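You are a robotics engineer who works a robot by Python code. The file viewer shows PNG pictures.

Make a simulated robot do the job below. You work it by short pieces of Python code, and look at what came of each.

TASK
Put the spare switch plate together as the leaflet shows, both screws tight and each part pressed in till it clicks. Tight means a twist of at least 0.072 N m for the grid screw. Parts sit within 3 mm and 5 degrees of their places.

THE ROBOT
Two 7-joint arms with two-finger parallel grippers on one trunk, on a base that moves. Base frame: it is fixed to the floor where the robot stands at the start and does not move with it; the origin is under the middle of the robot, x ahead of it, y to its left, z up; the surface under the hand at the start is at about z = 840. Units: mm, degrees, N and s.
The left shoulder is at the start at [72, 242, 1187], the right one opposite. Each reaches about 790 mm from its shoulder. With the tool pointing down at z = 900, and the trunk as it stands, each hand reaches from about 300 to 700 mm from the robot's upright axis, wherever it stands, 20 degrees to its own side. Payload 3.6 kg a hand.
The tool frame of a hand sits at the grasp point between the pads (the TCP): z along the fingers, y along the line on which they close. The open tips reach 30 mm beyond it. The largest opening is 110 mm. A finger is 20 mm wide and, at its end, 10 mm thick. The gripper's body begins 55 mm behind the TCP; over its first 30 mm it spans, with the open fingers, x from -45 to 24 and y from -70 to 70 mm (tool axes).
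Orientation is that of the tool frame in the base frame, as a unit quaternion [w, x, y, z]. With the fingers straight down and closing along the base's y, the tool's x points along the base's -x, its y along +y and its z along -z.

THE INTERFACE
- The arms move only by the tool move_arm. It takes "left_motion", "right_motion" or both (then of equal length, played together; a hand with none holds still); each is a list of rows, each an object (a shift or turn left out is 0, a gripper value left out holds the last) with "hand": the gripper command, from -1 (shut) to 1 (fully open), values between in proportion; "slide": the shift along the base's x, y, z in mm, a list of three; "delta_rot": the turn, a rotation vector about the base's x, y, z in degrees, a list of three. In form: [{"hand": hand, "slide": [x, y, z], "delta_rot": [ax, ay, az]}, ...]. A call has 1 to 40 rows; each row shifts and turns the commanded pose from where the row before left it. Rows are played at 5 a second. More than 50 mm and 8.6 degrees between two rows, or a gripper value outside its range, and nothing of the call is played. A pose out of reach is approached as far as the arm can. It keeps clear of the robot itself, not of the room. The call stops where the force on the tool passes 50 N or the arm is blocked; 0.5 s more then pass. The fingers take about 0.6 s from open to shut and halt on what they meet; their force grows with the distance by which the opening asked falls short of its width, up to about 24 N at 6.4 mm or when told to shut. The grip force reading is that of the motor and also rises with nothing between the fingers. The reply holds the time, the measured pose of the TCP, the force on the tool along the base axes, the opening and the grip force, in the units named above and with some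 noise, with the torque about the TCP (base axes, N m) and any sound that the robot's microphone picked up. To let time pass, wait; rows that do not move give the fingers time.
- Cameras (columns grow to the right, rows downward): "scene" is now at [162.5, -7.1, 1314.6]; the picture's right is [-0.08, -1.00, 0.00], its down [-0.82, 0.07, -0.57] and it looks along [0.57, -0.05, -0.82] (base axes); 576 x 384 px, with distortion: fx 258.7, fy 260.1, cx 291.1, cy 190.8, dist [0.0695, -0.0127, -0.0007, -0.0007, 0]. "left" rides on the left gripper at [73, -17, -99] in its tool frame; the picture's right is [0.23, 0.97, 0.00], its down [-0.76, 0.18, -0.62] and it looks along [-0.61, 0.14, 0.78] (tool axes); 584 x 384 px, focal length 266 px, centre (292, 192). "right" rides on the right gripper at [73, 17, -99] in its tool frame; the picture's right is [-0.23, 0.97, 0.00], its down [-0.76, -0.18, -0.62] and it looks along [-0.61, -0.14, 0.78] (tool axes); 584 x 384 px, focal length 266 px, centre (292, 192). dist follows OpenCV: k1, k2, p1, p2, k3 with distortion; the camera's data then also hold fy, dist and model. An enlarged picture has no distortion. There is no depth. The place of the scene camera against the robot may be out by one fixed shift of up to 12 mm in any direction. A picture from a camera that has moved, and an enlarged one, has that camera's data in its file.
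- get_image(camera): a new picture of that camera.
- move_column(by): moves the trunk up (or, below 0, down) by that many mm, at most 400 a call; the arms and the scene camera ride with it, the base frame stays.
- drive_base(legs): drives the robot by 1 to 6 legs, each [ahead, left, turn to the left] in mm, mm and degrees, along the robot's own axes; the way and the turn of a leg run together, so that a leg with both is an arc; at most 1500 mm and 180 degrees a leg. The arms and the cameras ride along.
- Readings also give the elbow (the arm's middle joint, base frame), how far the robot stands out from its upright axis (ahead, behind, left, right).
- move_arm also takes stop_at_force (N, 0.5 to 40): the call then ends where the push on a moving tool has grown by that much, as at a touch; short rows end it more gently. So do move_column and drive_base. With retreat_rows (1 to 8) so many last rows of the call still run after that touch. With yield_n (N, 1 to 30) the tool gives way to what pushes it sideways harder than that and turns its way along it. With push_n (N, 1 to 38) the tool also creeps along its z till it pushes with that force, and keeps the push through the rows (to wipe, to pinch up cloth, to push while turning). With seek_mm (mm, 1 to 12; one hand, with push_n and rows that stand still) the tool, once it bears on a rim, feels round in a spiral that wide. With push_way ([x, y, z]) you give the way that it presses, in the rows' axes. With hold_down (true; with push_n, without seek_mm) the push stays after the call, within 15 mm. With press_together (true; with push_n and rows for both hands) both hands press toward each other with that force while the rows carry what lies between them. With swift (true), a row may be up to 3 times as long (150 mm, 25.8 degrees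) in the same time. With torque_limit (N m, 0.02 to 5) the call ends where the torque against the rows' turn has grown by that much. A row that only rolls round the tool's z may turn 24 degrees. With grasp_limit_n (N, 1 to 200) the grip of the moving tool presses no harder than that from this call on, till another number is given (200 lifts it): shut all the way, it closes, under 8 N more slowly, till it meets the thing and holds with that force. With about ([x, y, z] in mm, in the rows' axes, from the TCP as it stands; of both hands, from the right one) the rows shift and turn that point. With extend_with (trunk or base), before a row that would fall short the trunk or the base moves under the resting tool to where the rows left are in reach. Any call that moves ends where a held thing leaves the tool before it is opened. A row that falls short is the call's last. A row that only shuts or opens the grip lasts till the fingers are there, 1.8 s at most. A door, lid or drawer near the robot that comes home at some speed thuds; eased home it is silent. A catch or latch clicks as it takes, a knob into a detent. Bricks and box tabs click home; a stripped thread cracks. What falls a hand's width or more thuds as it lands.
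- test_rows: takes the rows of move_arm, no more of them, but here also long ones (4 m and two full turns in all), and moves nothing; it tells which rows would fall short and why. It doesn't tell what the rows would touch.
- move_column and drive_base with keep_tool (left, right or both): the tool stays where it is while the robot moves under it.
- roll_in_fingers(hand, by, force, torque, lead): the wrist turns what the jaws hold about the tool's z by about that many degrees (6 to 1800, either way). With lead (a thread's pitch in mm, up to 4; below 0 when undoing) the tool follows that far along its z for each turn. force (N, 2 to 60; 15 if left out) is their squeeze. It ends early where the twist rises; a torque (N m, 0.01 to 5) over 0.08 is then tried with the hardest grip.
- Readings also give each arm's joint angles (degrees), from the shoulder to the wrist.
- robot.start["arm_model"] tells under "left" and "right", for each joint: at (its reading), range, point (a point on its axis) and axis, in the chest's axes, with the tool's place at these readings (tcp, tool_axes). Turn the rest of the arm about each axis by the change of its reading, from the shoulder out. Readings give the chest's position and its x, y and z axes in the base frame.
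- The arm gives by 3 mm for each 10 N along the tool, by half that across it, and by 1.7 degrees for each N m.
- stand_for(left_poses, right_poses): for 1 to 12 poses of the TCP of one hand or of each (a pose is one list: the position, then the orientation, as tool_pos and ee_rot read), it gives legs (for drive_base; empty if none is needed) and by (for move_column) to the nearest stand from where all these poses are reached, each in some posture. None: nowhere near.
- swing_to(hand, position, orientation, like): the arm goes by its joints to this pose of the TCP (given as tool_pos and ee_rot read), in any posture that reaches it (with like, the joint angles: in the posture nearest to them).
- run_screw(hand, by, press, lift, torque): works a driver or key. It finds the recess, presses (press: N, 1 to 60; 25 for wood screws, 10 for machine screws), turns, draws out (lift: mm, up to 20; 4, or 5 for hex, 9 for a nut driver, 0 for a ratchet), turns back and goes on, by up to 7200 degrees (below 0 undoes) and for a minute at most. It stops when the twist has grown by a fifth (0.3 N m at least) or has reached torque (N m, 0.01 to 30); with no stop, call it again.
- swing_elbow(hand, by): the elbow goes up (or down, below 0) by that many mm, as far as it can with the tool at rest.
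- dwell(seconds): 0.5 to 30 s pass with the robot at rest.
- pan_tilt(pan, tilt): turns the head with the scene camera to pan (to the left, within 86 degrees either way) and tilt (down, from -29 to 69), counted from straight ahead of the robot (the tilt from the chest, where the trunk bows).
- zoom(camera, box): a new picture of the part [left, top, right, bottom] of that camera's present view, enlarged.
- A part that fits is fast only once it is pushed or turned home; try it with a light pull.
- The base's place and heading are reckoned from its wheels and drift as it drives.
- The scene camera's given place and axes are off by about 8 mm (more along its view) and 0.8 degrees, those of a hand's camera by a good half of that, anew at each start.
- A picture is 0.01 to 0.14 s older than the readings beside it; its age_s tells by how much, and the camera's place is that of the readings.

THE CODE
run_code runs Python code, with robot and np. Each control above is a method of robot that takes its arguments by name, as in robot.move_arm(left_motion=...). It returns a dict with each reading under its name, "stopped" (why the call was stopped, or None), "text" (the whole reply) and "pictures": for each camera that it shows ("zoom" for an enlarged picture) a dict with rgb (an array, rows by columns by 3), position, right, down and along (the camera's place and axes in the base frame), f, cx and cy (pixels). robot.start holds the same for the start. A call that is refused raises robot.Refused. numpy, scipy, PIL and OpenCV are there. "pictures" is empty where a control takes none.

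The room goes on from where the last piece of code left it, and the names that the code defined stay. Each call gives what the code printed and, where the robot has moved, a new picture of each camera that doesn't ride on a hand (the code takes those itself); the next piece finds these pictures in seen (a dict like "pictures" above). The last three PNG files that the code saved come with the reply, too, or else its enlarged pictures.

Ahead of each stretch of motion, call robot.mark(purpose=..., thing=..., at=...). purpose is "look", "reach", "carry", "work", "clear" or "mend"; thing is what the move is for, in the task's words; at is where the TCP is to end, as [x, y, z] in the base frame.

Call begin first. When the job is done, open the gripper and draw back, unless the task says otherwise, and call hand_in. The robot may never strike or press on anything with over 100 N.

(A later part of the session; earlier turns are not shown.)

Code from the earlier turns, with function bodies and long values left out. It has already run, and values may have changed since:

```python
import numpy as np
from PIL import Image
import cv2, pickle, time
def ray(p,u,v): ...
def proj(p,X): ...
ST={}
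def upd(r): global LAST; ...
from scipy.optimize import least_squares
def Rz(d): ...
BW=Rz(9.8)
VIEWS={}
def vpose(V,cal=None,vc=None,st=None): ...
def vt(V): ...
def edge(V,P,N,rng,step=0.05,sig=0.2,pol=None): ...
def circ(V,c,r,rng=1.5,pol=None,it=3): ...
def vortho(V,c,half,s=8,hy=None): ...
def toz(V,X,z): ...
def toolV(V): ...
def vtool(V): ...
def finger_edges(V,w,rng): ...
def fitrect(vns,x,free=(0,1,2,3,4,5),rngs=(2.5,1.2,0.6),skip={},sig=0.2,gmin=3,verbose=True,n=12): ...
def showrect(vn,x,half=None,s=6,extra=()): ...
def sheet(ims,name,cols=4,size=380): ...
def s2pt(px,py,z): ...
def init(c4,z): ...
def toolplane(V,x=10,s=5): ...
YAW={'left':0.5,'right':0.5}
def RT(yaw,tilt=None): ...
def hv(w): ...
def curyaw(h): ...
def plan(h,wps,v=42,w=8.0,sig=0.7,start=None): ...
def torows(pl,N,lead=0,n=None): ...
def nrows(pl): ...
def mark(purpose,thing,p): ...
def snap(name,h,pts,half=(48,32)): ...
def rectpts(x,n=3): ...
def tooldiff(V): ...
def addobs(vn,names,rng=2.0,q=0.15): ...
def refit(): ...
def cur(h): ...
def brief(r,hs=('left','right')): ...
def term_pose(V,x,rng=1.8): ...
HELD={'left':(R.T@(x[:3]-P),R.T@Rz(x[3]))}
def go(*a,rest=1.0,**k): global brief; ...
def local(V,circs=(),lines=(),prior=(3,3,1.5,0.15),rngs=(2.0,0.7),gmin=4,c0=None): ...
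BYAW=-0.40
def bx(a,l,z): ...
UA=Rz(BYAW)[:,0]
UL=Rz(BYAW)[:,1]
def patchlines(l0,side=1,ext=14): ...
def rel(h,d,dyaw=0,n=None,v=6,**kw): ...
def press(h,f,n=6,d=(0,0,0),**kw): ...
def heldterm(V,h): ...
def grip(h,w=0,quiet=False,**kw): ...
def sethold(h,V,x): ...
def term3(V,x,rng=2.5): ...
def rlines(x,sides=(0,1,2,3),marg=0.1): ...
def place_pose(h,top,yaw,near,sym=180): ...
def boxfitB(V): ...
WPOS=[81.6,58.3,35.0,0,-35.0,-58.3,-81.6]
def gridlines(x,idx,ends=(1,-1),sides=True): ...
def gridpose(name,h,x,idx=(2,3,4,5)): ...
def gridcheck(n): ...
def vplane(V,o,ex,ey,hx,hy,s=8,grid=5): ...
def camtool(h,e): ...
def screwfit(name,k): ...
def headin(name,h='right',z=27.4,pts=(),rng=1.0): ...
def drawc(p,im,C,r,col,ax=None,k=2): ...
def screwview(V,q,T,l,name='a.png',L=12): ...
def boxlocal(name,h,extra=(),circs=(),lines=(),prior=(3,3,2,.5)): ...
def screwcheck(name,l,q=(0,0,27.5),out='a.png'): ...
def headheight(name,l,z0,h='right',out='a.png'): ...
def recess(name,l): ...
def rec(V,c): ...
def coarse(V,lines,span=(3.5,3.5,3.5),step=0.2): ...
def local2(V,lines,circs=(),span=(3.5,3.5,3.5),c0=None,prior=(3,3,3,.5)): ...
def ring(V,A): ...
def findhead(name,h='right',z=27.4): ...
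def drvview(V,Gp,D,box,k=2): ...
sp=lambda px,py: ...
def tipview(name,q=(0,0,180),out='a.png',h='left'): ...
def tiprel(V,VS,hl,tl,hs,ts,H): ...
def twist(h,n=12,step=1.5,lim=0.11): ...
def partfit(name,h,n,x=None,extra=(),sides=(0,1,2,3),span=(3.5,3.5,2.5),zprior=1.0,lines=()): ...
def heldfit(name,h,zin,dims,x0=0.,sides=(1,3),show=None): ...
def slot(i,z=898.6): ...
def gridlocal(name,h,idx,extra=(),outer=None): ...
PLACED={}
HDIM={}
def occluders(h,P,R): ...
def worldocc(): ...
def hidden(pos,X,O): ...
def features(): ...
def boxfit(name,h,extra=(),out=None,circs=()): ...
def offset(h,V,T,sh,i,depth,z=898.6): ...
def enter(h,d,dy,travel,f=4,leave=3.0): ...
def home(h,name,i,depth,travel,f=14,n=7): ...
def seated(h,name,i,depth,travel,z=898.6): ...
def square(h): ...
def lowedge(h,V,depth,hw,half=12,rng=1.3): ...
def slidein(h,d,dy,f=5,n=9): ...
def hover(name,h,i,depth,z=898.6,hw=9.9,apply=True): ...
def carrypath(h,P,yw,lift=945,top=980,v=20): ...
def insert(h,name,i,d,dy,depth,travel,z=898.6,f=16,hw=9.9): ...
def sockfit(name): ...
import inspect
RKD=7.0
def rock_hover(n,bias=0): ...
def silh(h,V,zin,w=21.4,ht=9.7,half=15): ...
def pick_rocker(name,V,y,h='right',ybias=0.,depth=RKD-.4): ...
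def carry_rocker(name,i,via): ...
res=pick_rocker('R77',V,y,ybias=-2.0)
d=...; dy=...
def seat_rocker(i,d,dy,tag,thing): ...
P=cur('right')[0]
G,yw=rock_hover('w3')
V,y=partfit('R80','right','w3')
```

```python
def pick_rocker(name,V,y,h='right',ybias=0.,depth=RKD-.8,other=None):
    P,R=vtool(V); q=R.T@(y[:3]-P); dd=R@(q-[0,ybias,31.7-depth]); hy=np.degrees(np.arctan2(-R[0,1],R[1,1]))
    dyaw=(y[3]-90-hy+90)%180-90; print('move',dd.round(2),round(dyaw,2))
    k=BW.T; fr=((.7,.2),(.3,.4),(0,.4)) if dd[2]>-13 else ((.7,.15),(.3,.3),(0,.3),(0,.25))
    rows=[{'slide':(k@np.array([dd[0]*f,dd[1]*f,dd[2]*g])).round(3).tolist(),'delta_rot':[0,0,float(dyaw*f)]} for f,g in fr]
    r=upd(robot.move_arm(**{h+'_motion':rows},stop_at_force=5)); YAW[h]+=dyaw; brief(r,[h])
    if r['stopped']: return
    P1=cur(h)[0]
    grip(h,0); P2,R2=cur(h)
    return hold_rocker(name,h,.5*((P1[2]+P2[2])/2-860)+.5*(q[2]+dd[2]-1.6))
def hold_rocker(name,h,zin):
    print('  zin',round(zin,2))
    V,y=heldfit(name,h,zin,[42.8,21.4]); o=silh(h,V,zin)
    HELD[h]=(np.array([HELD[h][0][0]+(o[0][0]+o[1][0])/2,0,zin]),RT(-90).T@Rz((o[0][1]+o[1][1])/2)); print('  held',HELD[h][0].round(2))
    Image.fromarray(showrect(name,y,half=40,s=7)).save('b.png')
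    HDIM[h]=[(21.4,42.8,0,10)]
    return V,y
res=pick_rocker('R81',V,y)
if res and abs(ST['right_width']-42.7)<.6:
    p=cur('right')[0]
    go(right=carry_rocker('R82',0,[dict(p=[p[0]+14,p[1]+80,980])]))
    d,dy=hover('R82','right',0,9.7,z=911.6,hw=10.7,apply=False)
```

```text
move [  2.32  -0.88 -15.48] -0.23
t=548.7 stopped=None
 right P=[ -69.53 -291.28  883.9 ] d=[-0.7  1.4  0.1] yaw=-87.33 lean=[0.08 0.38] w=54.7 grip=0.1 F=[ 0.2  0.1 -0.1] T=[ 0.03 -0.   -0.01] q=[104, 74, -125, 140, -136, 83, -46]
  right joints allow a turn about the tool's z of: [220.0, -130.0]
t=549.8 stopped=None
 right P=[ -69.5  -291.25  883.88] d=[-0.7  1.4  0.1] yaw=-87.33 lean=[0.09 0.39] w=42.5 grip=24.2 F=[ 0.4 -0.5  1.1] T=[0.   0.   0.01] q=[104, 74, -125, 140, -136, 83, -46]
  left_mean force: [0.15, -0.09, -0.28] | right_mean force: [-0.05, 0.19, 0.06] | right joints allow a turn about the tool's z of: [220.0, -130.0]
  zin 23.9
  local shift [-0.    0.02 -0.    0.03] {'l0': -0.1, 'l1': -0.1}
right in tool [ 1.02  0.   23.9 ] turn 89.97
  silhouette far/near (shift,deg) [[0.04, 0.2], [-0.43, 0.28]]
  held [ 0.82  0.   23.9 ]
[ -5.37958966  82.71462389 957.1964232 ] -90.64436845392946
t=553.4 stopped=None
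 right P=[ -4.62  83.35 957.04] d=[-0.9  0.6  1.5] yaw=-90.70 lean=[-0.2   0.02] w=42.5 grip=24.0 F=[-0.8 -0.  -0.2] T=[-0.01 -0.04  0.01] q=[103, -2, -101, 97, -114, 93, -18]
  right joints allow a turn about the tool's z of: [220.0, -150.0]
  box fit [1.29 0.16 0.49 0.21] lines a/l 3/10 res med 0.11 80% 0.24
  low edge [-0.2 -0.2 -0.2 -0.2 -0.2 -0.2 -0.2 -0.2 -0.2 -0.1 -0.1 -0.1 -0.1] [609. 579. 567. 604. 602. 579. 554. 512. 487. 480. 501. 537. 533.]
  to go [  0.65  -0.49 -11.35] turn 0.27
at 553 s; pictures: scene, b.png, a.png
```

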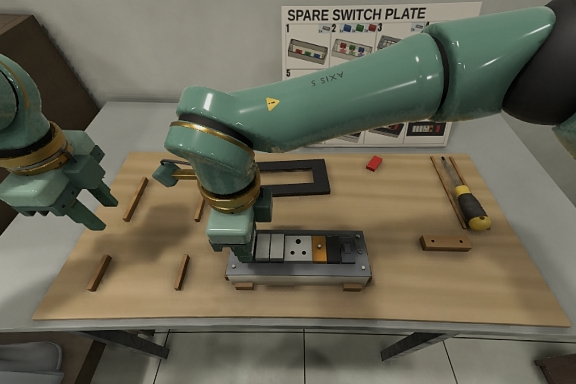

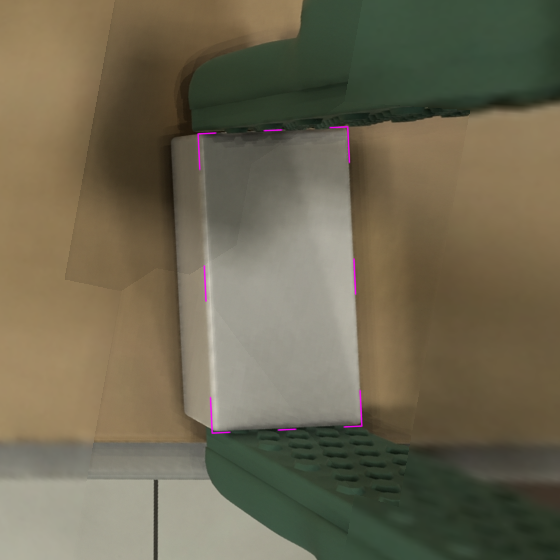

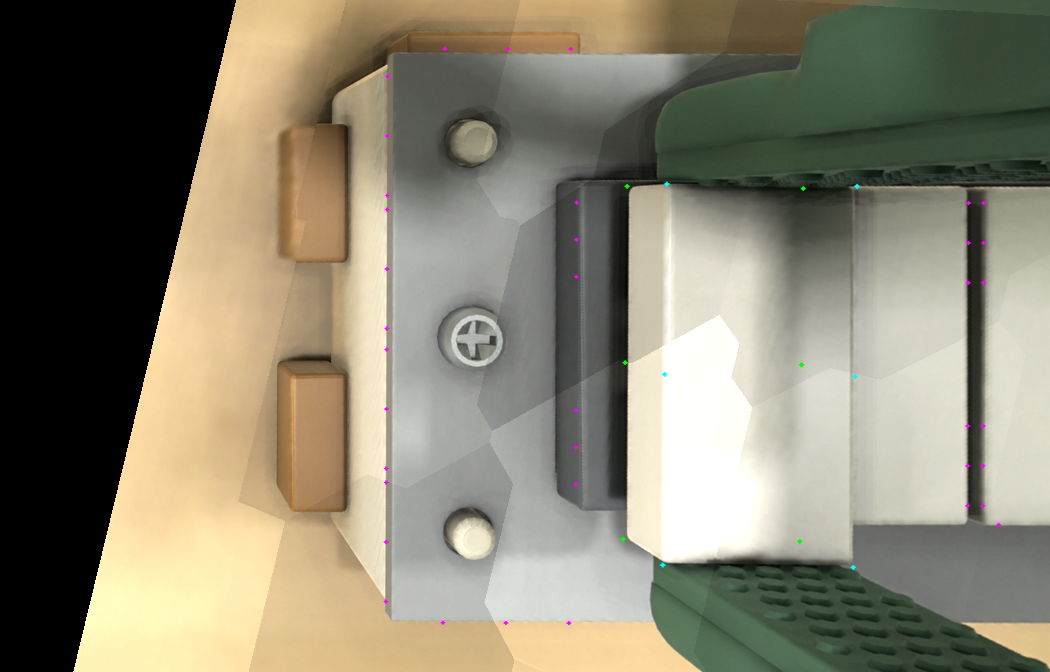

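```python
_features=features
def features():
    F=_features()
    for a in(-38,-19,1,20): F.append((bx(a,116.15,894.6),bx(a+17,116.15,894.6),UL))
    for a in(-19,-5,9): F.append((bx(a,WPOS[0]+11.1,898.62),bx(a+10,WPOS[0]+11.1,898.62),UL))
    for s in(1,-1):
        for l in(72,84,96): F.append((bx(41*s,l,898.6),bx(41*s,l+16,898.6),UA*s))
    return F
HELD['right'][0][:]=[0.41,0,24.6]
d,dy=hover('R83','right',0,9.7,z=911.6,hw=10.7,apply=False)
```

```text
box fit [ 0.9  -1.04 -1.12  0.2 ] lines a/l 7/17 res med 0.05 80% 0.09
  low edge [-0.1 -0.1 -0.1 -0.1 -0.1 -0.1 -0.1 -0.1 -0.1 -0.  -0.  -0.  -0. ] [520. 519. 489. 566. 533. 501. 575. 575. 567. 575. 571. 612. 623.]
  to go [  0.26  -1.27 -12.26] turn 0.25
at 553 s; pictures: a.png
```

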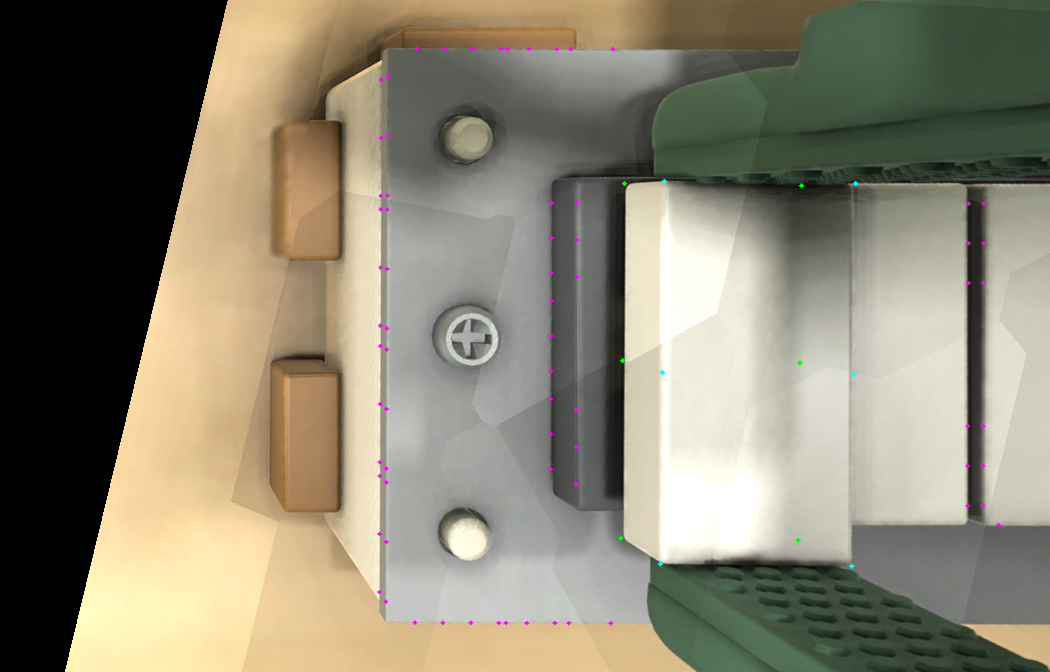

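```python
e=seat_rocker(0,d+[0,0.2,0],dy,'R84','white rocker')
```

```text
t=554.4 stopped=None
 right P=[ -4.23  82.09 947.13] d=[0.8 0.3 0.9] yaw=-90.66 lean=[-0.11 -0.08] w=42.5 grip=24.5 F=[0.1 0.1 0.4] T=[0.03 0.02 0.03] q=[102, -2, -102, 97, -115, 92, -18]
  right joints allow a turn about the tool's z of: [220.0, -160.0]
  box fit [ 0.83 -1.   -1.19  0.29] lines a/l 5/15 res med 0.05 80% 0.05
  low edge [-0.1 -0.1 -0.1 -0.1 -0.1 -0.1 -0.1 -0.1 -0.1 -0.1 -0.  -0.  -0. ] [527. 518. 493. 523. 502. 507. 525. 545. 517. 522. 520. 527. 598.]
  to go [-0.25  0.08 -2.42] turn 0.3
t=555.6 stopped=None
 right P=[ -4.1   83.3  942.76] d=[-0.2 -1.5  1.1] yaw=-90.11 lean=[-0.06  0.2 ] w=42.5 grip=23.8 F=[1.4 0.6 5.5] T=[ 0.01 -0.03  0.01] q=[102, -2, -103, 97, -116, 92, -18]
  left_mean force: [0.26, 0.08, 0.12] | right_mean force: [0.36, 0.2, 2.16] | right joints allow a turn about the tool's z of: [210.0, -150.0]
  box fit [ 1.15 -0.13 -1.35  0.32] lines a/l 5/15 res med 0.04 80% 0.05
  left to seat [0.08 0.43 2.21]
t=556.8 stopped=None
 right P=[ -4.55  81.93 942.24] d=[0.8 1.4 1.3] yaw=-90.24 lean=[0.1  0.26] w=42.5 grip=24.3 F=[-1.8 -0.8 12.6] T=[-0.   -0.05 -0.03] q=[101, -2, -103, 97, -116, 92, -18]
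  left_mean force: [0.0, -0.23, -0.13] | right_mean force: [-0.87, -0.39, 10.96] | right joints allow a turn about the tool's z of: [210.0, -160.0] | heard: snap
  box fit [ 0.83 -1.38 -0.81  0.17] lines a/l 5/16 res med 0.05 80% 0.10
  left to seat [0.05 0.35 1.15]
at 557 s; pictures: scene, a.png
```

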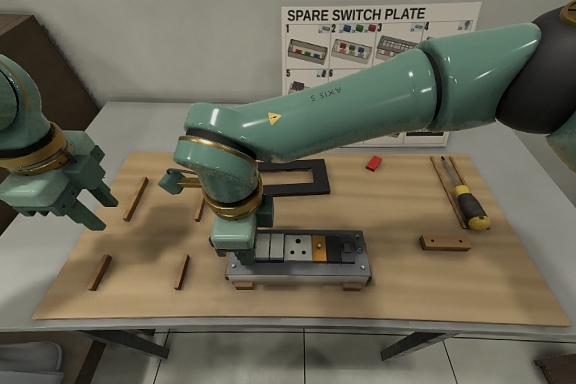

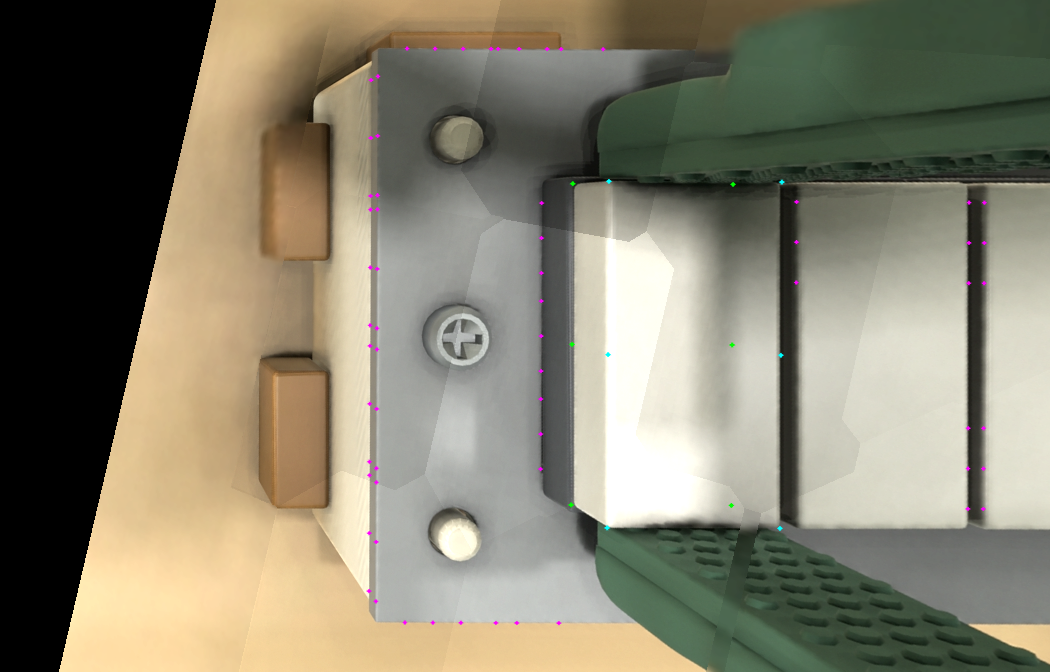

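```python
PLACED[0]=19.3
K0=np.array([40,155,866.])
snap('S85','scene',[K0]); snap('L85','left',[K0])
c=[]
for vn,V in VIEWS.items():
    try:
        ps=vt(V); best=None
        for p in ps:
            u,v=proj(p,K0); H,W=p['rgb'].shape[:2]
            if 15<u<W-15 and 15<v<H-15 and (K0-p['position'])@p['along']>0:
                res=p['f']/np.linalg.norm(K0-p['position']); best=max(best or 0,res)
        if best and best>2.2: c.append((vn,round(best,1),vt(V)[0]['position'].round(0).tolist()))
    except Exception as e: pass
print(c)
ims=[np.clip(vortho(VIEWS[vn],K0,25,6)*1.8,0,255).astype(np.uint8) for vn,_,_ in c]
sheet(ims,'a.png',cols=5,size=240)
```

```text
[('S0', np.float64(2.3), [-396.0, -147.0, 1305.0]), ('S1', np.float64(2.2), [-383.0, -166.0, 1346.0]), ('S2', np.float64(3.0), [-199.0, 11.0, 1310.0]), ('L0', np.float64(2.9), [-316.0, 98.0, 1277.0]), ('R0', np.float64(2.7), [-203.0, -174.0, 1295.0]), ('L2', np.float64(3.7), [-83.0, 231.0, 1276.0]), ('R6', np.float64(7.2), [-79.0, 20.0, 998.0]), ('R7', np.float64(7.3), [-78.0, 20.0, 991.0]), ('S3', np.float64(3.0), [-199.0, 11.0, 1311.0]), ('S19', np.float64(3.0), [-199.0, 11.0, 1311.0]), ('S20', np.float64(3.0), [-199.0, 11.0, 1311.0]), ('S21', np.float64(3.0), [-200.0, 11.0, 1311.0]), ('S22', np.float64(3.0), [-200.0, 11.0, 1313.0]), ('S23', np.float64(3.0), [-200.0, 11.0, 1313.0]), ('S24', np.float64(3.0), [-200.0, 11.0, 1313.0]), ('S35', np.float64(3.0), [-199.0, 11.0, 1311.0]), ('S36', np.float64(3.0), [-199.0, 11.0, 1311.0]), ('S37', np.float64(3.0), [-199.0, 11.0, 1311.0]), ('S38', np.float64(3.0), [-200.0, 11.0, 1313.0]), ('R40', np.float64(3.3), [66.0, -253.0, 1121.0]), ('R41', np.float64(3.8), [64.0, -209.0, 1074.0]), ('S45', np.float64(3.0), [-199.0, 11.0, 1310.0]), ('S85', np.float64(3.0), [-200.0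, 11.0, 1311.0]), ('L85', np.float64(5.0), [20.0, 397.0, 1076.0])]
at 557 s; pictures: a.png
```

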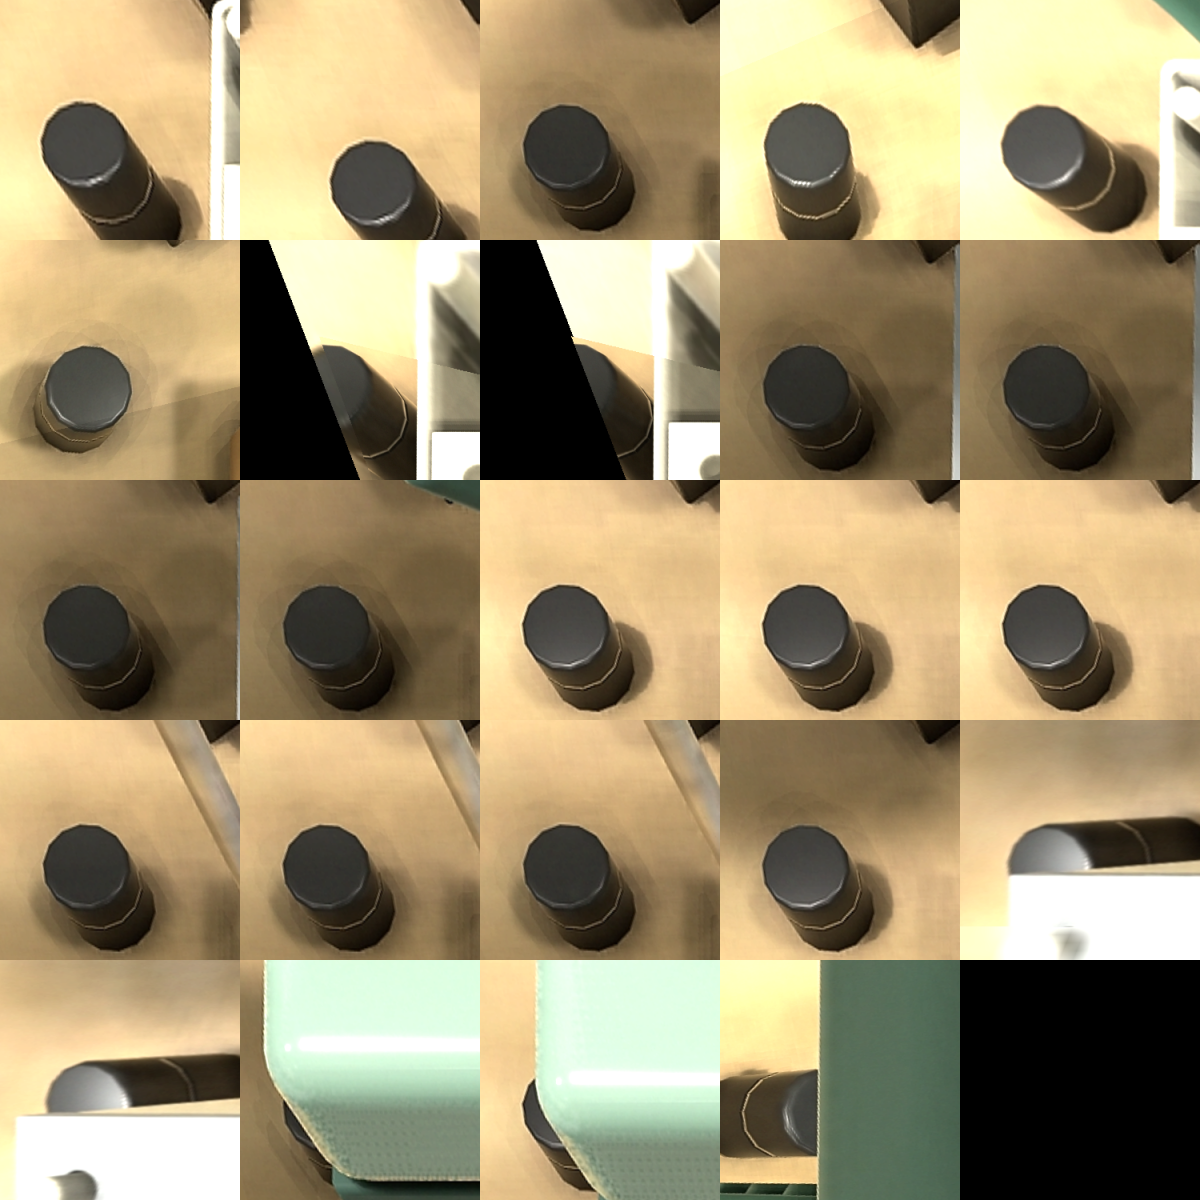

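```python
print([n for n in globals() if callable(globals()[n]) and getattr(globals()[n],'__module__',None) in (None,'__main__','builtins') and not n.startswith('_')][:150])
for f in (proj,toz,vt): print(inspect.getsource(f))
ims=[vt(VIEWS[v])[0]['rgb'] for v in('S0','S2','L0','R0','L2','R2')]
sheet(ims,'a.png',cols=2,size=584)
```

```text
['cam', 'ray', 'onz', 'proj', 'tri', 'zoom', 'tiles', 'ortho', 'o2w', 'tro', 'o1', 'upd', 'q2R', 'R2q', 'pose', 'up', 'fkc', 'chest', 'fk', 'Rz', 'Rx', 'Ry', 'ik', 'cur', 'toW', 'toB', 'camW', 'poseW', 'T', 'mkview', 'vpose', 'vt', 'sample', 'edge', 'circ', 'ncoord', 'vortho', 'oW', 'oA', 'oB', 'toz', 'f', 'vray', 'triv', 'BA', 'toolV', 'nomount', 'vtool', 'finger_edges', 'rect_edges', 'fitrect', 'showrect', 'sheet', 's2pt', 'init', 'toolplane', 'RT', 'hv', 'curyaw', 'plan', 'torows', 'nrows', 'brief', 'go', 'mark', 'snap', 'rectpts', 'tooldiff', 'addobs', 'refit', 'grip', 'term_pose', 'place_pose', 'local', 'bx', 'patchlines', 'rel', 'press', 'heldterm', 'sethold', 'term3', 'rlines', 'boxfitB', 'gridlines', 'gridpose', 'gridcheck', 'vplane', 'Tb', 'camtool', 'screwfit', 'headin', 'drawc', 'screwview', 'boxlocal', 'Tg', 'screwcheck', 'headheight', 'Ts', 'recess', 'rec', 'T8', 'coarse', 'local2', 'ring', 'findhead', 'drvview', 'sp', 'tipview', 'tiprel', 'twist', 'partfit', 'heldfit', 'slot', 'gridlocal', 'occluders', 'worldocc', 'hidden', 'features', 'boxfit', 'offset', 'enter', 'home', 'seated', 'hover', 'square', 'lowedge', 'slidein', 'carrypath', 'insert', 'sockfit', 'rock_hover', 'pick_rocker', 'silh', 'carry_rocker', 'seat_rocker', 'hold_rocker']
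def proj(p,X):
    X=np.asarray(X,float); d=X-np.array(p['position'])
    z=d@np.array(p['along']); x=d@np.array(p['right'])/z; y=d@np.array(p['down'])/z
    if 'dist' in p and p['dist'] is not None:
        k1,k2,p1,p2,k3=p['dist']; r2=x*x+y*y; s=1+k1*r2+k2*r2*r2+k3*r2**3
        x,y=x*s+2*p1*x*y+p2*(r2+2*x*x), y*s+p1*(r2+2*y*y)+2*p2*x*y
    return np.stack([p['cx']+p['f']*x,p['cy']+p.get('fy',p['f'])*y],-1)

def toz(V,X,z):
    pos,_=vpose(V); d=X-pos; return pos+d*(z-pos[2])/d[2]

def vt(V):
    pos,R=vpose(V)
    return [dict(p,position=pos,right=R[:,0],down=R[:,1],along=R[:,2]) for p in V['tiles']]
at 557 s; pictures: a.png
```

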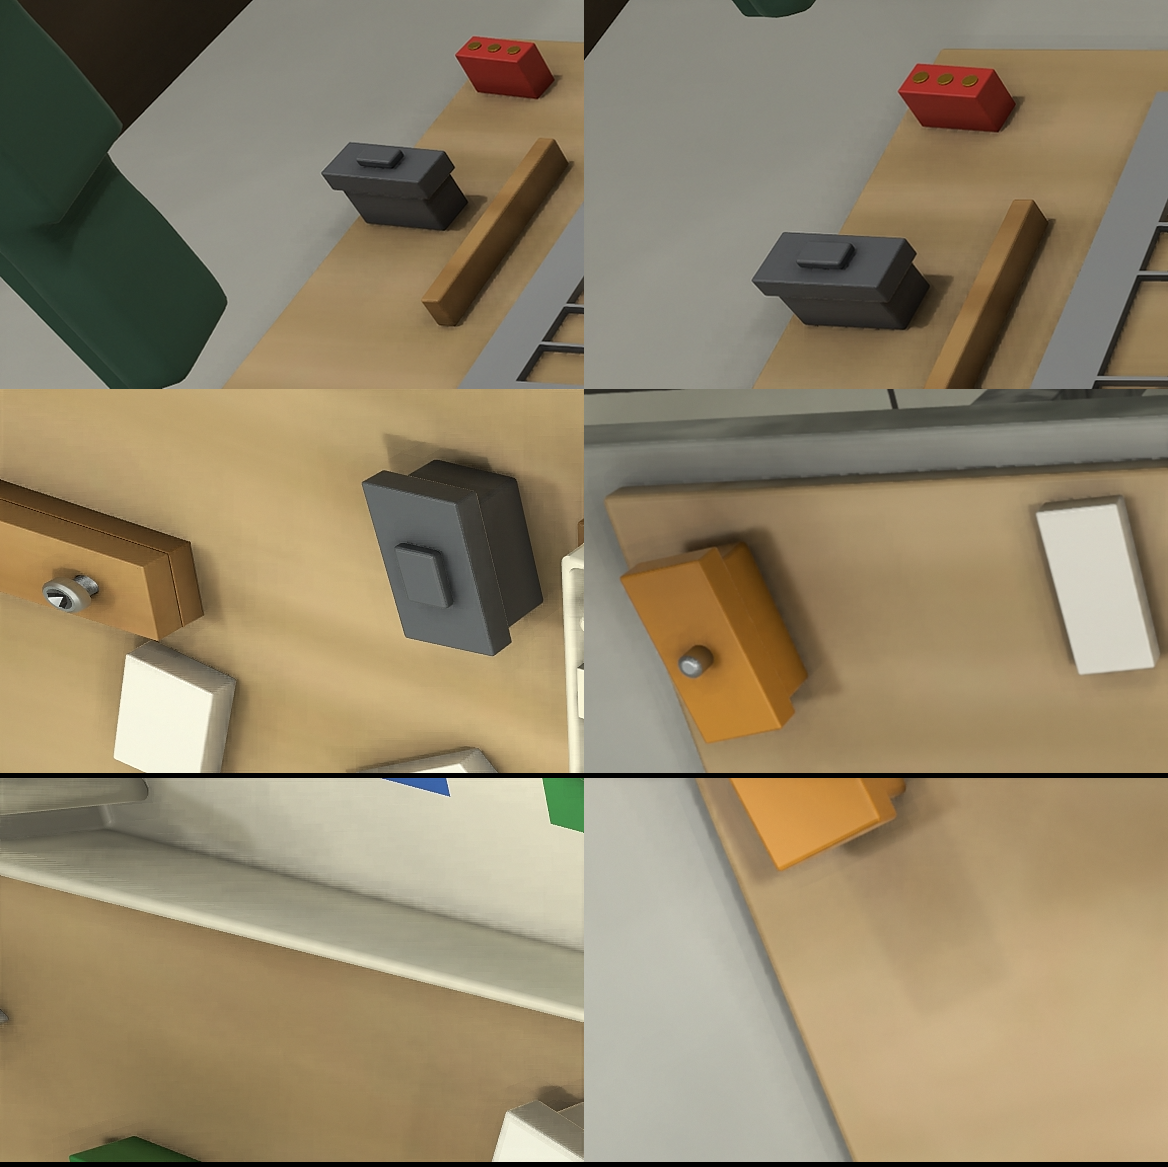

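```python
V=VIEWS['S85']; p=[t for t in vt(V) if t['f']<300][0]
def rW(u,v):
    r=ray(p,u,v) if len(inspect.signature(ray).parameters)==3 else ray(p,(u,v))
    return np.array(r[-1] if isinstance(r,tuple) else r)
o=p['position']; bl,br,tl,tr=[rW(*x) for x in((283,147.5),(451,147.5),(282,8),(481.5,3))]
BL,BR=[o+r*(843-o[2])/r[2] for r in(bl,br)]; print(BL,BR)
s=least_squares(lambda x:(tr*x[1]-tl*x[0])-(BR-BL),[600,600]); print(o+tl*s.x[0],o+tr*s.x[1],s.fun)
```

```text
[312.63949771  37.53145181 843.        ] [ 308.8706936  -394.01844677  843.        ]
[ 486.28125442   36.00809551 1094.18452521] [ 482.80629689 -395.54215722 1095.11633671] [ 2.93846574e-01 -3.54149010e-04  9.31811499e-01]
at 557 s; pictures: none, as the robot has not moved
```

```python
HDIM['right']=None
P=cur('right')[0]
mark('clear','white rocker',P+[0,0,28])
grip('right',55,quiet=True)
G,yw=rock_hover('rr')
KN=np.array([33.9,161.5,866.8]); GK=KN+[0,0,31.7-11]
mark('reach','red rocker',G)
pl=cur('left')[0]
go(right=[dict(p=P+[0,0,32],v=16),dict(p=[100,-30,975]),dict(p=[G[0]-12,G[1]+12,942],yaw=yw),dict(p=G+[0,0,32],v=18),dict(p=G+[0,0,20],v=10)],
   left=[dict(p=[GK[0],GK[1]+22,955],yaw=-90.4,w=34),dict(p=GK+[0,0,32],v=16),dict(p=GK+[0,0,18],v=10)],lead={'left':7})
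V,y=partfit('R86','right','rr')
VK=snap('L86','left',[KN,KN+[0,9,-17],KN+[9,0,-8],KN+[-9,0,-8],KN+[0,-9,0]])
sheet([showrect('R86',y,half=45,s=6),np.clip(vortho(VK,KN,25,12)*1.6,0,255).astype(np.uint8)],'a.png',cols=2,size=540)
print(circ(VK,KN,8.9,rng=2.5), vtool(VK)[0])
```

```text
t=558.3 stopped=None
 right P=[ -4.28  82.27 942.51] d=[0.8 1.4 1.3] yaw=-90.24 lean=[0.16 0.27] w=54.7 grip=0.1 F=[0.7 0.1 0.5] T=[ 0.   -0.01  0.  ] q=[102, -2, -103, 97, -116, 92, -18]
  left_mean force: [-0.1, 0.13, 0.11] | right_mean force: [-0.79, -0.34, 0.41] | right joints allow a turn about the tool's z of: [220.0, -150.0]
t=562.2 stopped=None
 left P=[ 33.01 160.94 905.11] d=[ 0.9  0.1 -0.1] yaw=-90.41 lean=[-0.02  0.3 ] w=34.1 grip=0.1 F=[ 0.5 -1.1  0.3] T=[ 0.01 -0.01  0.05] q=[94, 41, -103, 118, 107, -93, 16]
 right P=[ 243.21 -185.07  897.23] d=[0.8 0.4 3.2] yaw=-126.10 lean=[-0.34 -0.34] w=54.7 grip=0.0 F=[-0.1  0.4 -1. ] T=[-0.02 -0.01  0.02] q=[96, 20, -108, 57, -107, 88, -44]
  left joints allow a turn about the tool's z of: [190.0, -160.0] | right joints allow a turn about the tool's z of: [220.0, -130.0]
  local shift [-0.85 -0.18 -1.73  0.67] {'l0': 0.02, 'l1': -0.04, 'l2': 0.0, 'l3': -0.05}
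  coarse [ 1.1 -0.1 -1.3]
  rr [ 243.01 -185.35  856.27  -35.43] in tool [-1.000e-02  5.000e-02  4.096e+01]
(array([ 33.770862  , 159.67478258, 866.8       ]), np.float64(8.391667482475883), 0.12289989657271536, 0.3702572562390658) [ 33.0142995  160.94156722 905.1104692 ]
at 562 s; pictures: scene, a.png
```

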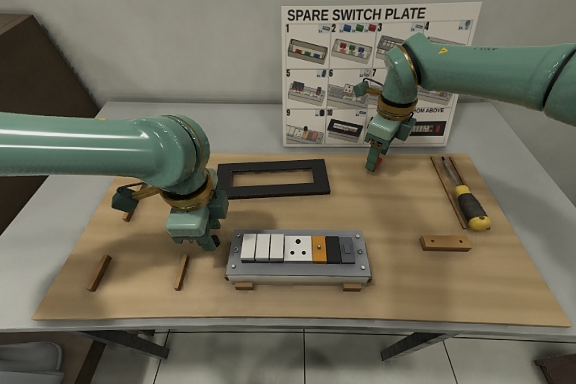

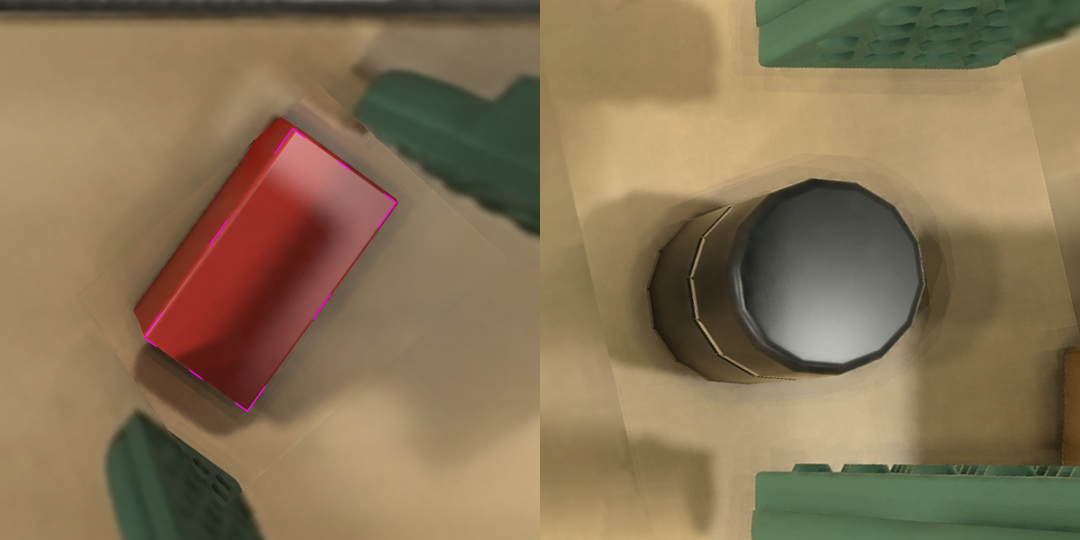

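```python
def outline_rocker(V,x,pol,L=42.8,W=21.4,H=9.7):
    x=np.array(x[:4],float); pos=vpose(V)[0]
    for rng in(1.2,.6):
        Rr=Rz(x[3]); u,v=Rr[:,0],Rr[:,1]; sv=np.sign((pos-x[:3])@v); E=[]
        segs=[([L/2,-W/2+3,0],[L/2,W/2-3,0],[1,0,0]),([-L/2,-W/2+3,0],[-L/2,W/2-3,0],[-1,0,0]),([-17,-sv*W/2,0],[17,-sv*W/2,0],[0,-sv,0]),([-17,sv*W/2,-H],[17,sv*W/2,-H],[0,sv,0])]
        for j,(A,B_,N) in enumerate(segs):
            k=np.linspace(0,1,10)[:,None]; Xl=np.array(A)*(1-k)+np.array(B_)*k; Xw=Xl@Rr.T+x[:3]; Nw=Rr@np.array(N,float)
            t,g=edge(V,Xw,np.tile(Nw,(10,1)),rng,pol=pol,sig=.12)
            E+=[(j,a,Nw,b+Nw*c-pos) for a,b,c,gg in zip(Xl,Xw,t,g) if gg>3]
        def f(z):
            o=[]
            for j,a,N,dd in E:
                Y=Rz(z[3])@a+z[:3]; o.append(N@(pos+dd*(Y[2]-pos[2])/dd[2]-Y))
            return o
        s=least_squares(f,x,loss='cauchy',f_scale=.1); x=s.x
    P,R=vtool(V); print(x.round(2),[round(float(np.median([r for r,e in zip(s.fun,E) if e[0]==j])),2) for j in range(4)],'in tool',(R.T@(x[:3]-P)).round(2)); return np.r_[x,L,W]
yr=outline_rocker(VIEWS['R86'],np.r_[y[:2]+[.6,.6],858,y[3]],[-.3,1,.5])
for vn,n in(('R70','w1'),('R76','w2'),('R80','w3')):
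    pass
def knobfit(V,c,r=8.95,H=17.,fixz=None,skip=None):
    """outline of the knob: far half of the top, near half of the foot"""
    pos=vpose(V)[0]; x=np.r_[c,r,H]
    for rng in(2.0,.7):
        w=(pos-x[:3])[:2]; a0=np.arctan2(w[1],w[0]); E=[]
        for j,(off,dz) in enumerate(((np.pi,0),(0,1))):
            th=a0+off+np.radians(np.linspace(-85,85,60)); N=np.c_[np.cos(th),np.sin(th),0*th]; X=x[:3]+x[3]*N-[0,0,x[4]*dz]
            t,g=edge(V,X,N,rng,pol=[1,.7,0],sig=.12)
            E+=[(dz,n,xx+n*tt-pos) for n,xx,tt,gg in zip(N,X,t,g) if gg>8 and not(skip and skip(n))]
        def f(z):
            o=[]
            for dz,n,dd in E:
                zz=z[2]-z[4]*dz; Y=pos+dd*(zz-pos[2])/dd[2]; o.append(np.linalg.norm(Y[:2]-z[:2])-z[3])
            return np.r_[o,(z[2]-z[4]-fixz)*10 if fixz else (z[4]-H)*10, (z[3]-r)*(0 if fixz else 10)]
        s=least_squares(f,x,loss='cauchy',f_scale=.2); x=s.x
    print(x.round(2),np.percentile(np.abs(s.fun),[50,80]).round(2)); return x
for vn in('S2','L2','L0','R0','S45'): knobfit(VIEWS[vn],KN,fixz=849.6)
xk=knobfit(VK,np.array([33.8,159.7,866.8]),fixz=849.6)
```

```text
[ 243.72 -185.24  857.43  -36.07] [0.03, 0.04, -0.07, -0.12] in tool [ 0.49  0.56 39.8 ]
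[ 33.85 161.83 866.37   9.02  16.77] [0.06 0.11]
[ 33.75 161.64 866.22   9.02  16.62] [0.06 0.11]
[ 33.85 161.73 866.74   8.96  17.14] [0.06 0.11]
[ 33.85 162.04 866.59   8.91  16.99] [0.05 0.1 ]
[ 34.66 162.14 863.6    9.48  14.  ] [0.3  0.58]
[ 33.37 159.75 865.76   9.22  16.16] [0.07 0.13]
at 562 s; pictures: none, as the robot has not moved
```

```python
xk=knobfit(VK,xk[:3],r=9.0,H=17.)
PL,RL=vtool(VK); qk=RL.T@(xk[:3]-PL); print('knob in tool',qk.round(2))
# blend the size-based height with the known top
zt=(xk[2]+866.6)/2; ck=toz(VK,xk[:3],zt); qk=RL.T@(ck-PL); print(qk.round(2))
dl=RL@(qk-[0,0,31.7-10.5])
PR,RR=vtool(VIEWS['R86']); cr=toz(VIEWS['R86'],yr[:3],857.9); qr=RR.T@(cr-PR); dr=RR@(qr-[0,0,31.7-6.7]); print(dl,dr)
k=BW.T; fr=((.7,.15),(.3,.3),(0,.3),(0,.25))
mk=lambda dd:[{'slide':(k@np.array([dd[0]*f,dd[1]*f,dd[2]*g])).round(3).tolist()} for f,g in fr]
mark('reach','red rocker',PR+dr)
r=upd(robot.move_arm(left_motion=mk(dl),right_motion=mk(dr),stop_at_force=5)); brief(r,['left','right'])
if not r['stopped']:
    P1=cur('right')[0]; grip(['left','right'],0)
    V=snap('R87','right',rectpts(yr)); P,R=vtool(V)
    c=P+R@np.array([0,0,24.3]); 
    yr2=outline_rocker(V,np.r_[c,yr[3]],[-.3,1,.5])
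    VK2=snap('L87','left',[KN,KN+[0,9,-17],KN+[9,0,-8],KN+[-9,0,-8],KN+[0,-9,0]])
    sheet([showrect('R87',yr2,half=45,s=6),np.clip(vortho(VK2,KN,25,12)*1.6,0,255).astype(np.uint8)],'a.png',cols=2,size=540)
```

```text
[ 33.27 160.15 866.86   9.    17.  ] [0.07 0.13]
knob in tool [-0.99  0.28 38.25]
[-1.07  0.29 38.38]
[  0.28021056  -0.97755218 -17.18118106] [  0.84304963   0.1392726  -14.33120756]
t=563.4 stopped=None
 left P=[ 34.1  161.33 886.66] d=[ 0.4 -0.6 -0.4] yaw=-90.44 lean=[-0.    0.42] w=34.1 grip=0.0 F=[ 0.6  0.4 -0.1] T=[ 0.   -0.02 -0.02] q=[92, 41, -104, 117, 104, -92, 15]
 right P=[ 243.69 -185.66  882.56] d=[0.5 1.  2.1] yaw=-126.17 lean=[-0.35 -0.25] w=54.7 grip=0.0 F=[-0.3 -0.6  0. ] T=[ 0.    0.   -0.04] q=[94, 20, -108, 55, -107, 87, -44]
  left joints allow a turn about the tool's z of: [190.0, -160.0] | right joints allow a turn about the tool's z of: [220.0, -130.0]
t=564.3 stopped=None
 left P=[ 33.55 161.34 887.16] d=[ 0.5 -0.6 -0.4] yaw=-90.44 lean=[-0.02  0.42] w=17.0 grip=24.5 F=[ 0.4  0.2 -0.2] T=[-0.02  0.02  0.  ] q=[92, 41, -104, 117, 104, -92, 15]
 right P=[ 243.56 -185.75  882.64] d=[0.4 1.1 2.1] yaw=-126.19 lean=[-0.42 -0.25] w=42.4 grip=24.2 F=[ 0.2 -0.2  0.1] T=[-0.   -0.04 -0.01] q=[94, 20, -108, 55, -107, 87, -44]
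  left_mean force: [0.05, -0.06, 0.17] | right_mean force: [-0.15, -0.24, -0.01] | left joints allow a turn about the tool's z of: [190.0, -160.0] | right joints allow a turn about the tool's z of: [220.0, -130.0]
[ 243.15 -185.94  858.44  -36.06] [-0.01, -0.02, -0.01, -0.02] in tool [-0.2  -0.14 24.2 ]
at 564 s; pictures: scene, a.png
```

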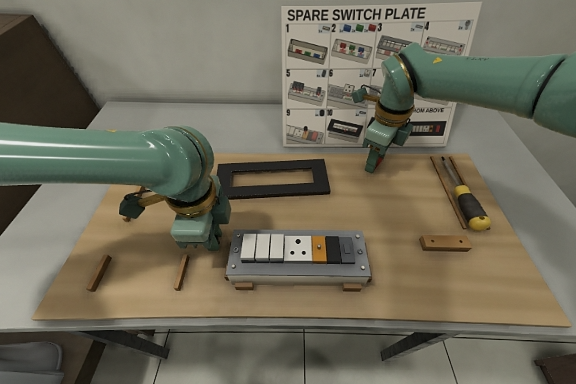

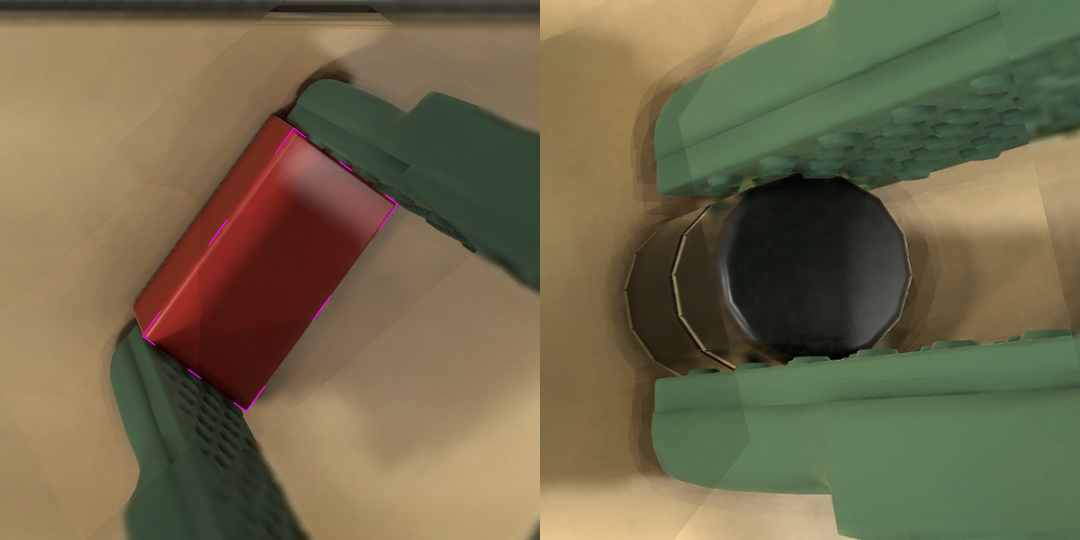

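```python
xk=knobfit(VK2,np.array([33.6,161.3,866.8]),r=9.0,H=17.,skip=lambda n:abs(n[0])>.72)
PL,RL=vtool(VK2); qk=RL.T@(xk[:3]-PL); print('knob in tool',qk.round(2), (RL.T@(toz(VK2,xk[:3],866.7)-PL)).round(2))
HELD['right']=(np.array([-0.2,0,24.2]),RT(-90).T@Rz(0.1)); HDIM['right']=[(21.4,42.8,0,10)]
features=_features
p=cur('right')[0]
wr=carry_rocker('R88',6,[dict(p=[p[0]-60,p[1]+25,972])])
wr[-3]['p']=[wr[-1]['p'][0]+12,wr[-1]['p'][1]-4,975]
go(right=wr,left=[dict(p=[PL[0],PL[1],940],v=16),dict(p=[PL[0]-6,PL[1],975],v=14)])
d,dy=hover('R88','right',6,9.7,z=911.6,hw=10.7,apply=False)
```

```text
[ 33.71 161.22 866.59   9.    17.  ] [0.07 0.15]
knob in tool [-0.27  0.17 20.57] [-0.2   0.16 20.46]
[ -6.50792553 -79.45801908 950.5       ] -90.5
t=567.7 stopped=None
 left P=[ 27.6  161.33 975.5 ] d=[ 0.9 -0.4  0.3] yaw=-90.47 lean=[-0.14  0.29] w=17.0 grip=24.1 F=[-1.1 -0.6  0.4] T=[-0.    0.02 -0.01] q=[104, 43, -101, 122, 120, -98, 18]
 right P=[ -6.48 -78.04 950.97] d=[0.7 0.  1.5] yaw=-90.49 lean=[0.1  0.47] w=42.4 grip=24.3 F=[-0.8  0.5  0.4] T=[-0.01 -0.    0.  ] q=[106, 27, -107, 123, -118, 89, -20]
  left joints allow a turn about the tool's z of: [220.0, -180.0] | right joints allow a turn about the tool's z of: [220.0, -160.0]
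  box fit [ 1.34 -0.22 -1.19  0.36] lines a/l 9/10 res med 0.12 80% 0.20
  low edge [-0.2 -0.2 -0.2 -0.2 -0.2 -0.2 -0.2 -0.2 -0.2 -0.2 -0.2 -0.2 -0.2] [232. 228. 218. 222. 222. 226. 217. 224. 232. 225. 229. 213. 214.]
  to go [ 1.27 -1.91 -6.66] turn 0.35
at 568 s; pictures: scene, a.png
```

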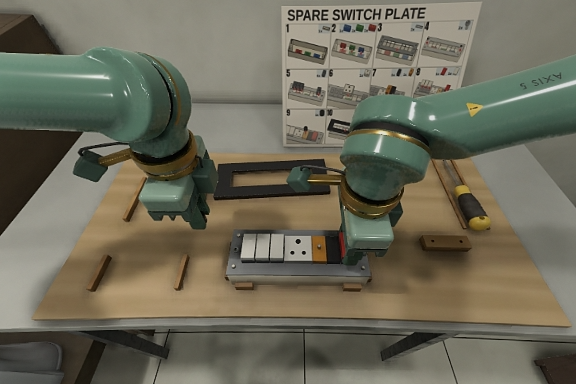

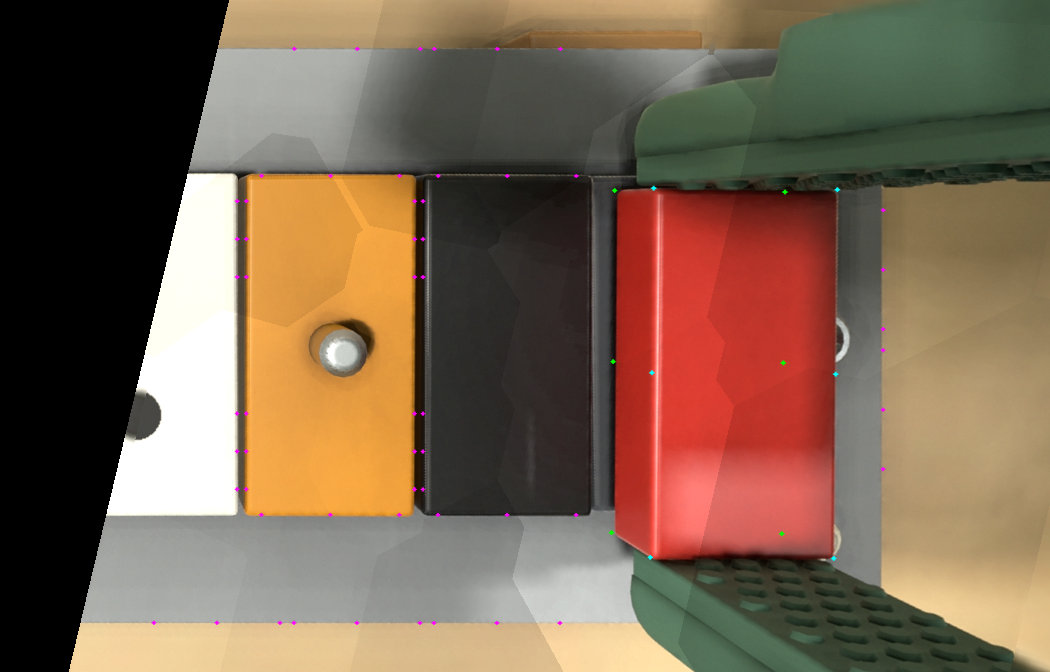

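```python
HELD['right'][0][0]-=0.15
e=seat_rocker(6,d+[0,.15,0],dy,'R89','red rocker')
```

```text
t=568.6 stopped=None
 right P=[ -4.9  -80.05 947.45] d=[-1.4  0.3  1.2] yaw=-90.20 lean=[0.09 0.41] w=42.4 grip=24.4 F=[-0.2  0.1 -0.3] T=[0.   0.   0.01] q=[106, 28, -107, 123, -118, 88, -21]
  right joints allow a turn about the tool's z of: [220.0, -160.0]
  box fit [ 1.42 -0.62 -0.69  0.2 ] lines a/l 9/10 res med 0.10 80% 0.16
  low edge [-0.1 -0.1 -0.1 -0.1 -0.1 -0.1 -0.1 -0.1 -0.1 -0.  -0.1 -0.  -0. ] [194. 174. 179. 167. 169. 173. 167. 202. 193. 192. 182. 209. 190.]
  to go [-0.24 -0.13 -2.63] turn -0.1
t=569.8 stopped=None
 right P=[ -5.58 -80.54 942.05] d=[0.5 0.2 1.6] yaw=-90.07 lean=[0.04 0.35] w=42.4 grip=24.3 F=[-1.  -0.8  5.1] T=[-0.02 -0.    0.04] q=[105, 28, -108, 122, -119, 88, -21]
  left_mean force: [0.11, 0.04, -0.12] | right_mean force: [-0.2, -0.37, 1.81] | right joints allow a turn about the tool's z of: [220.0, -160.0]
  box fit [ 1.03 -1.17 -1.04  0.25] lines a/l 9/10 res med 0.10 80% 0.15
  left to seat [-0.08  0.15  1.59]
t=571.0 stopped=None
 right P=[ -4.86 -80.71 941.16] d=[-1.  -0.7  1.4] yaw=-90.17 lean=[0.18 0.23] w=42.4 grip=24.0 F=[ 0.2 -2.5 14. ] T=[-0.21  0.05 -0.01] q=[105, 27, -108, 122, -119, 88, -21]
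  left_mean force: [0.04, -0.08, -0.24] | right_mean force: [0.54, -1.79, 10.97] | right joints allow a turn about the tool's z of: [220.0, -160.0] | heard: snap
  box fit [ 1.68 -1.03 -0.96  0.13] lines a/l 9/10 res med 0.09 80% 0.14
  left to seat [ 0.08 -0.24  0.61]
at 571 s; pictures: scene, a.png
```

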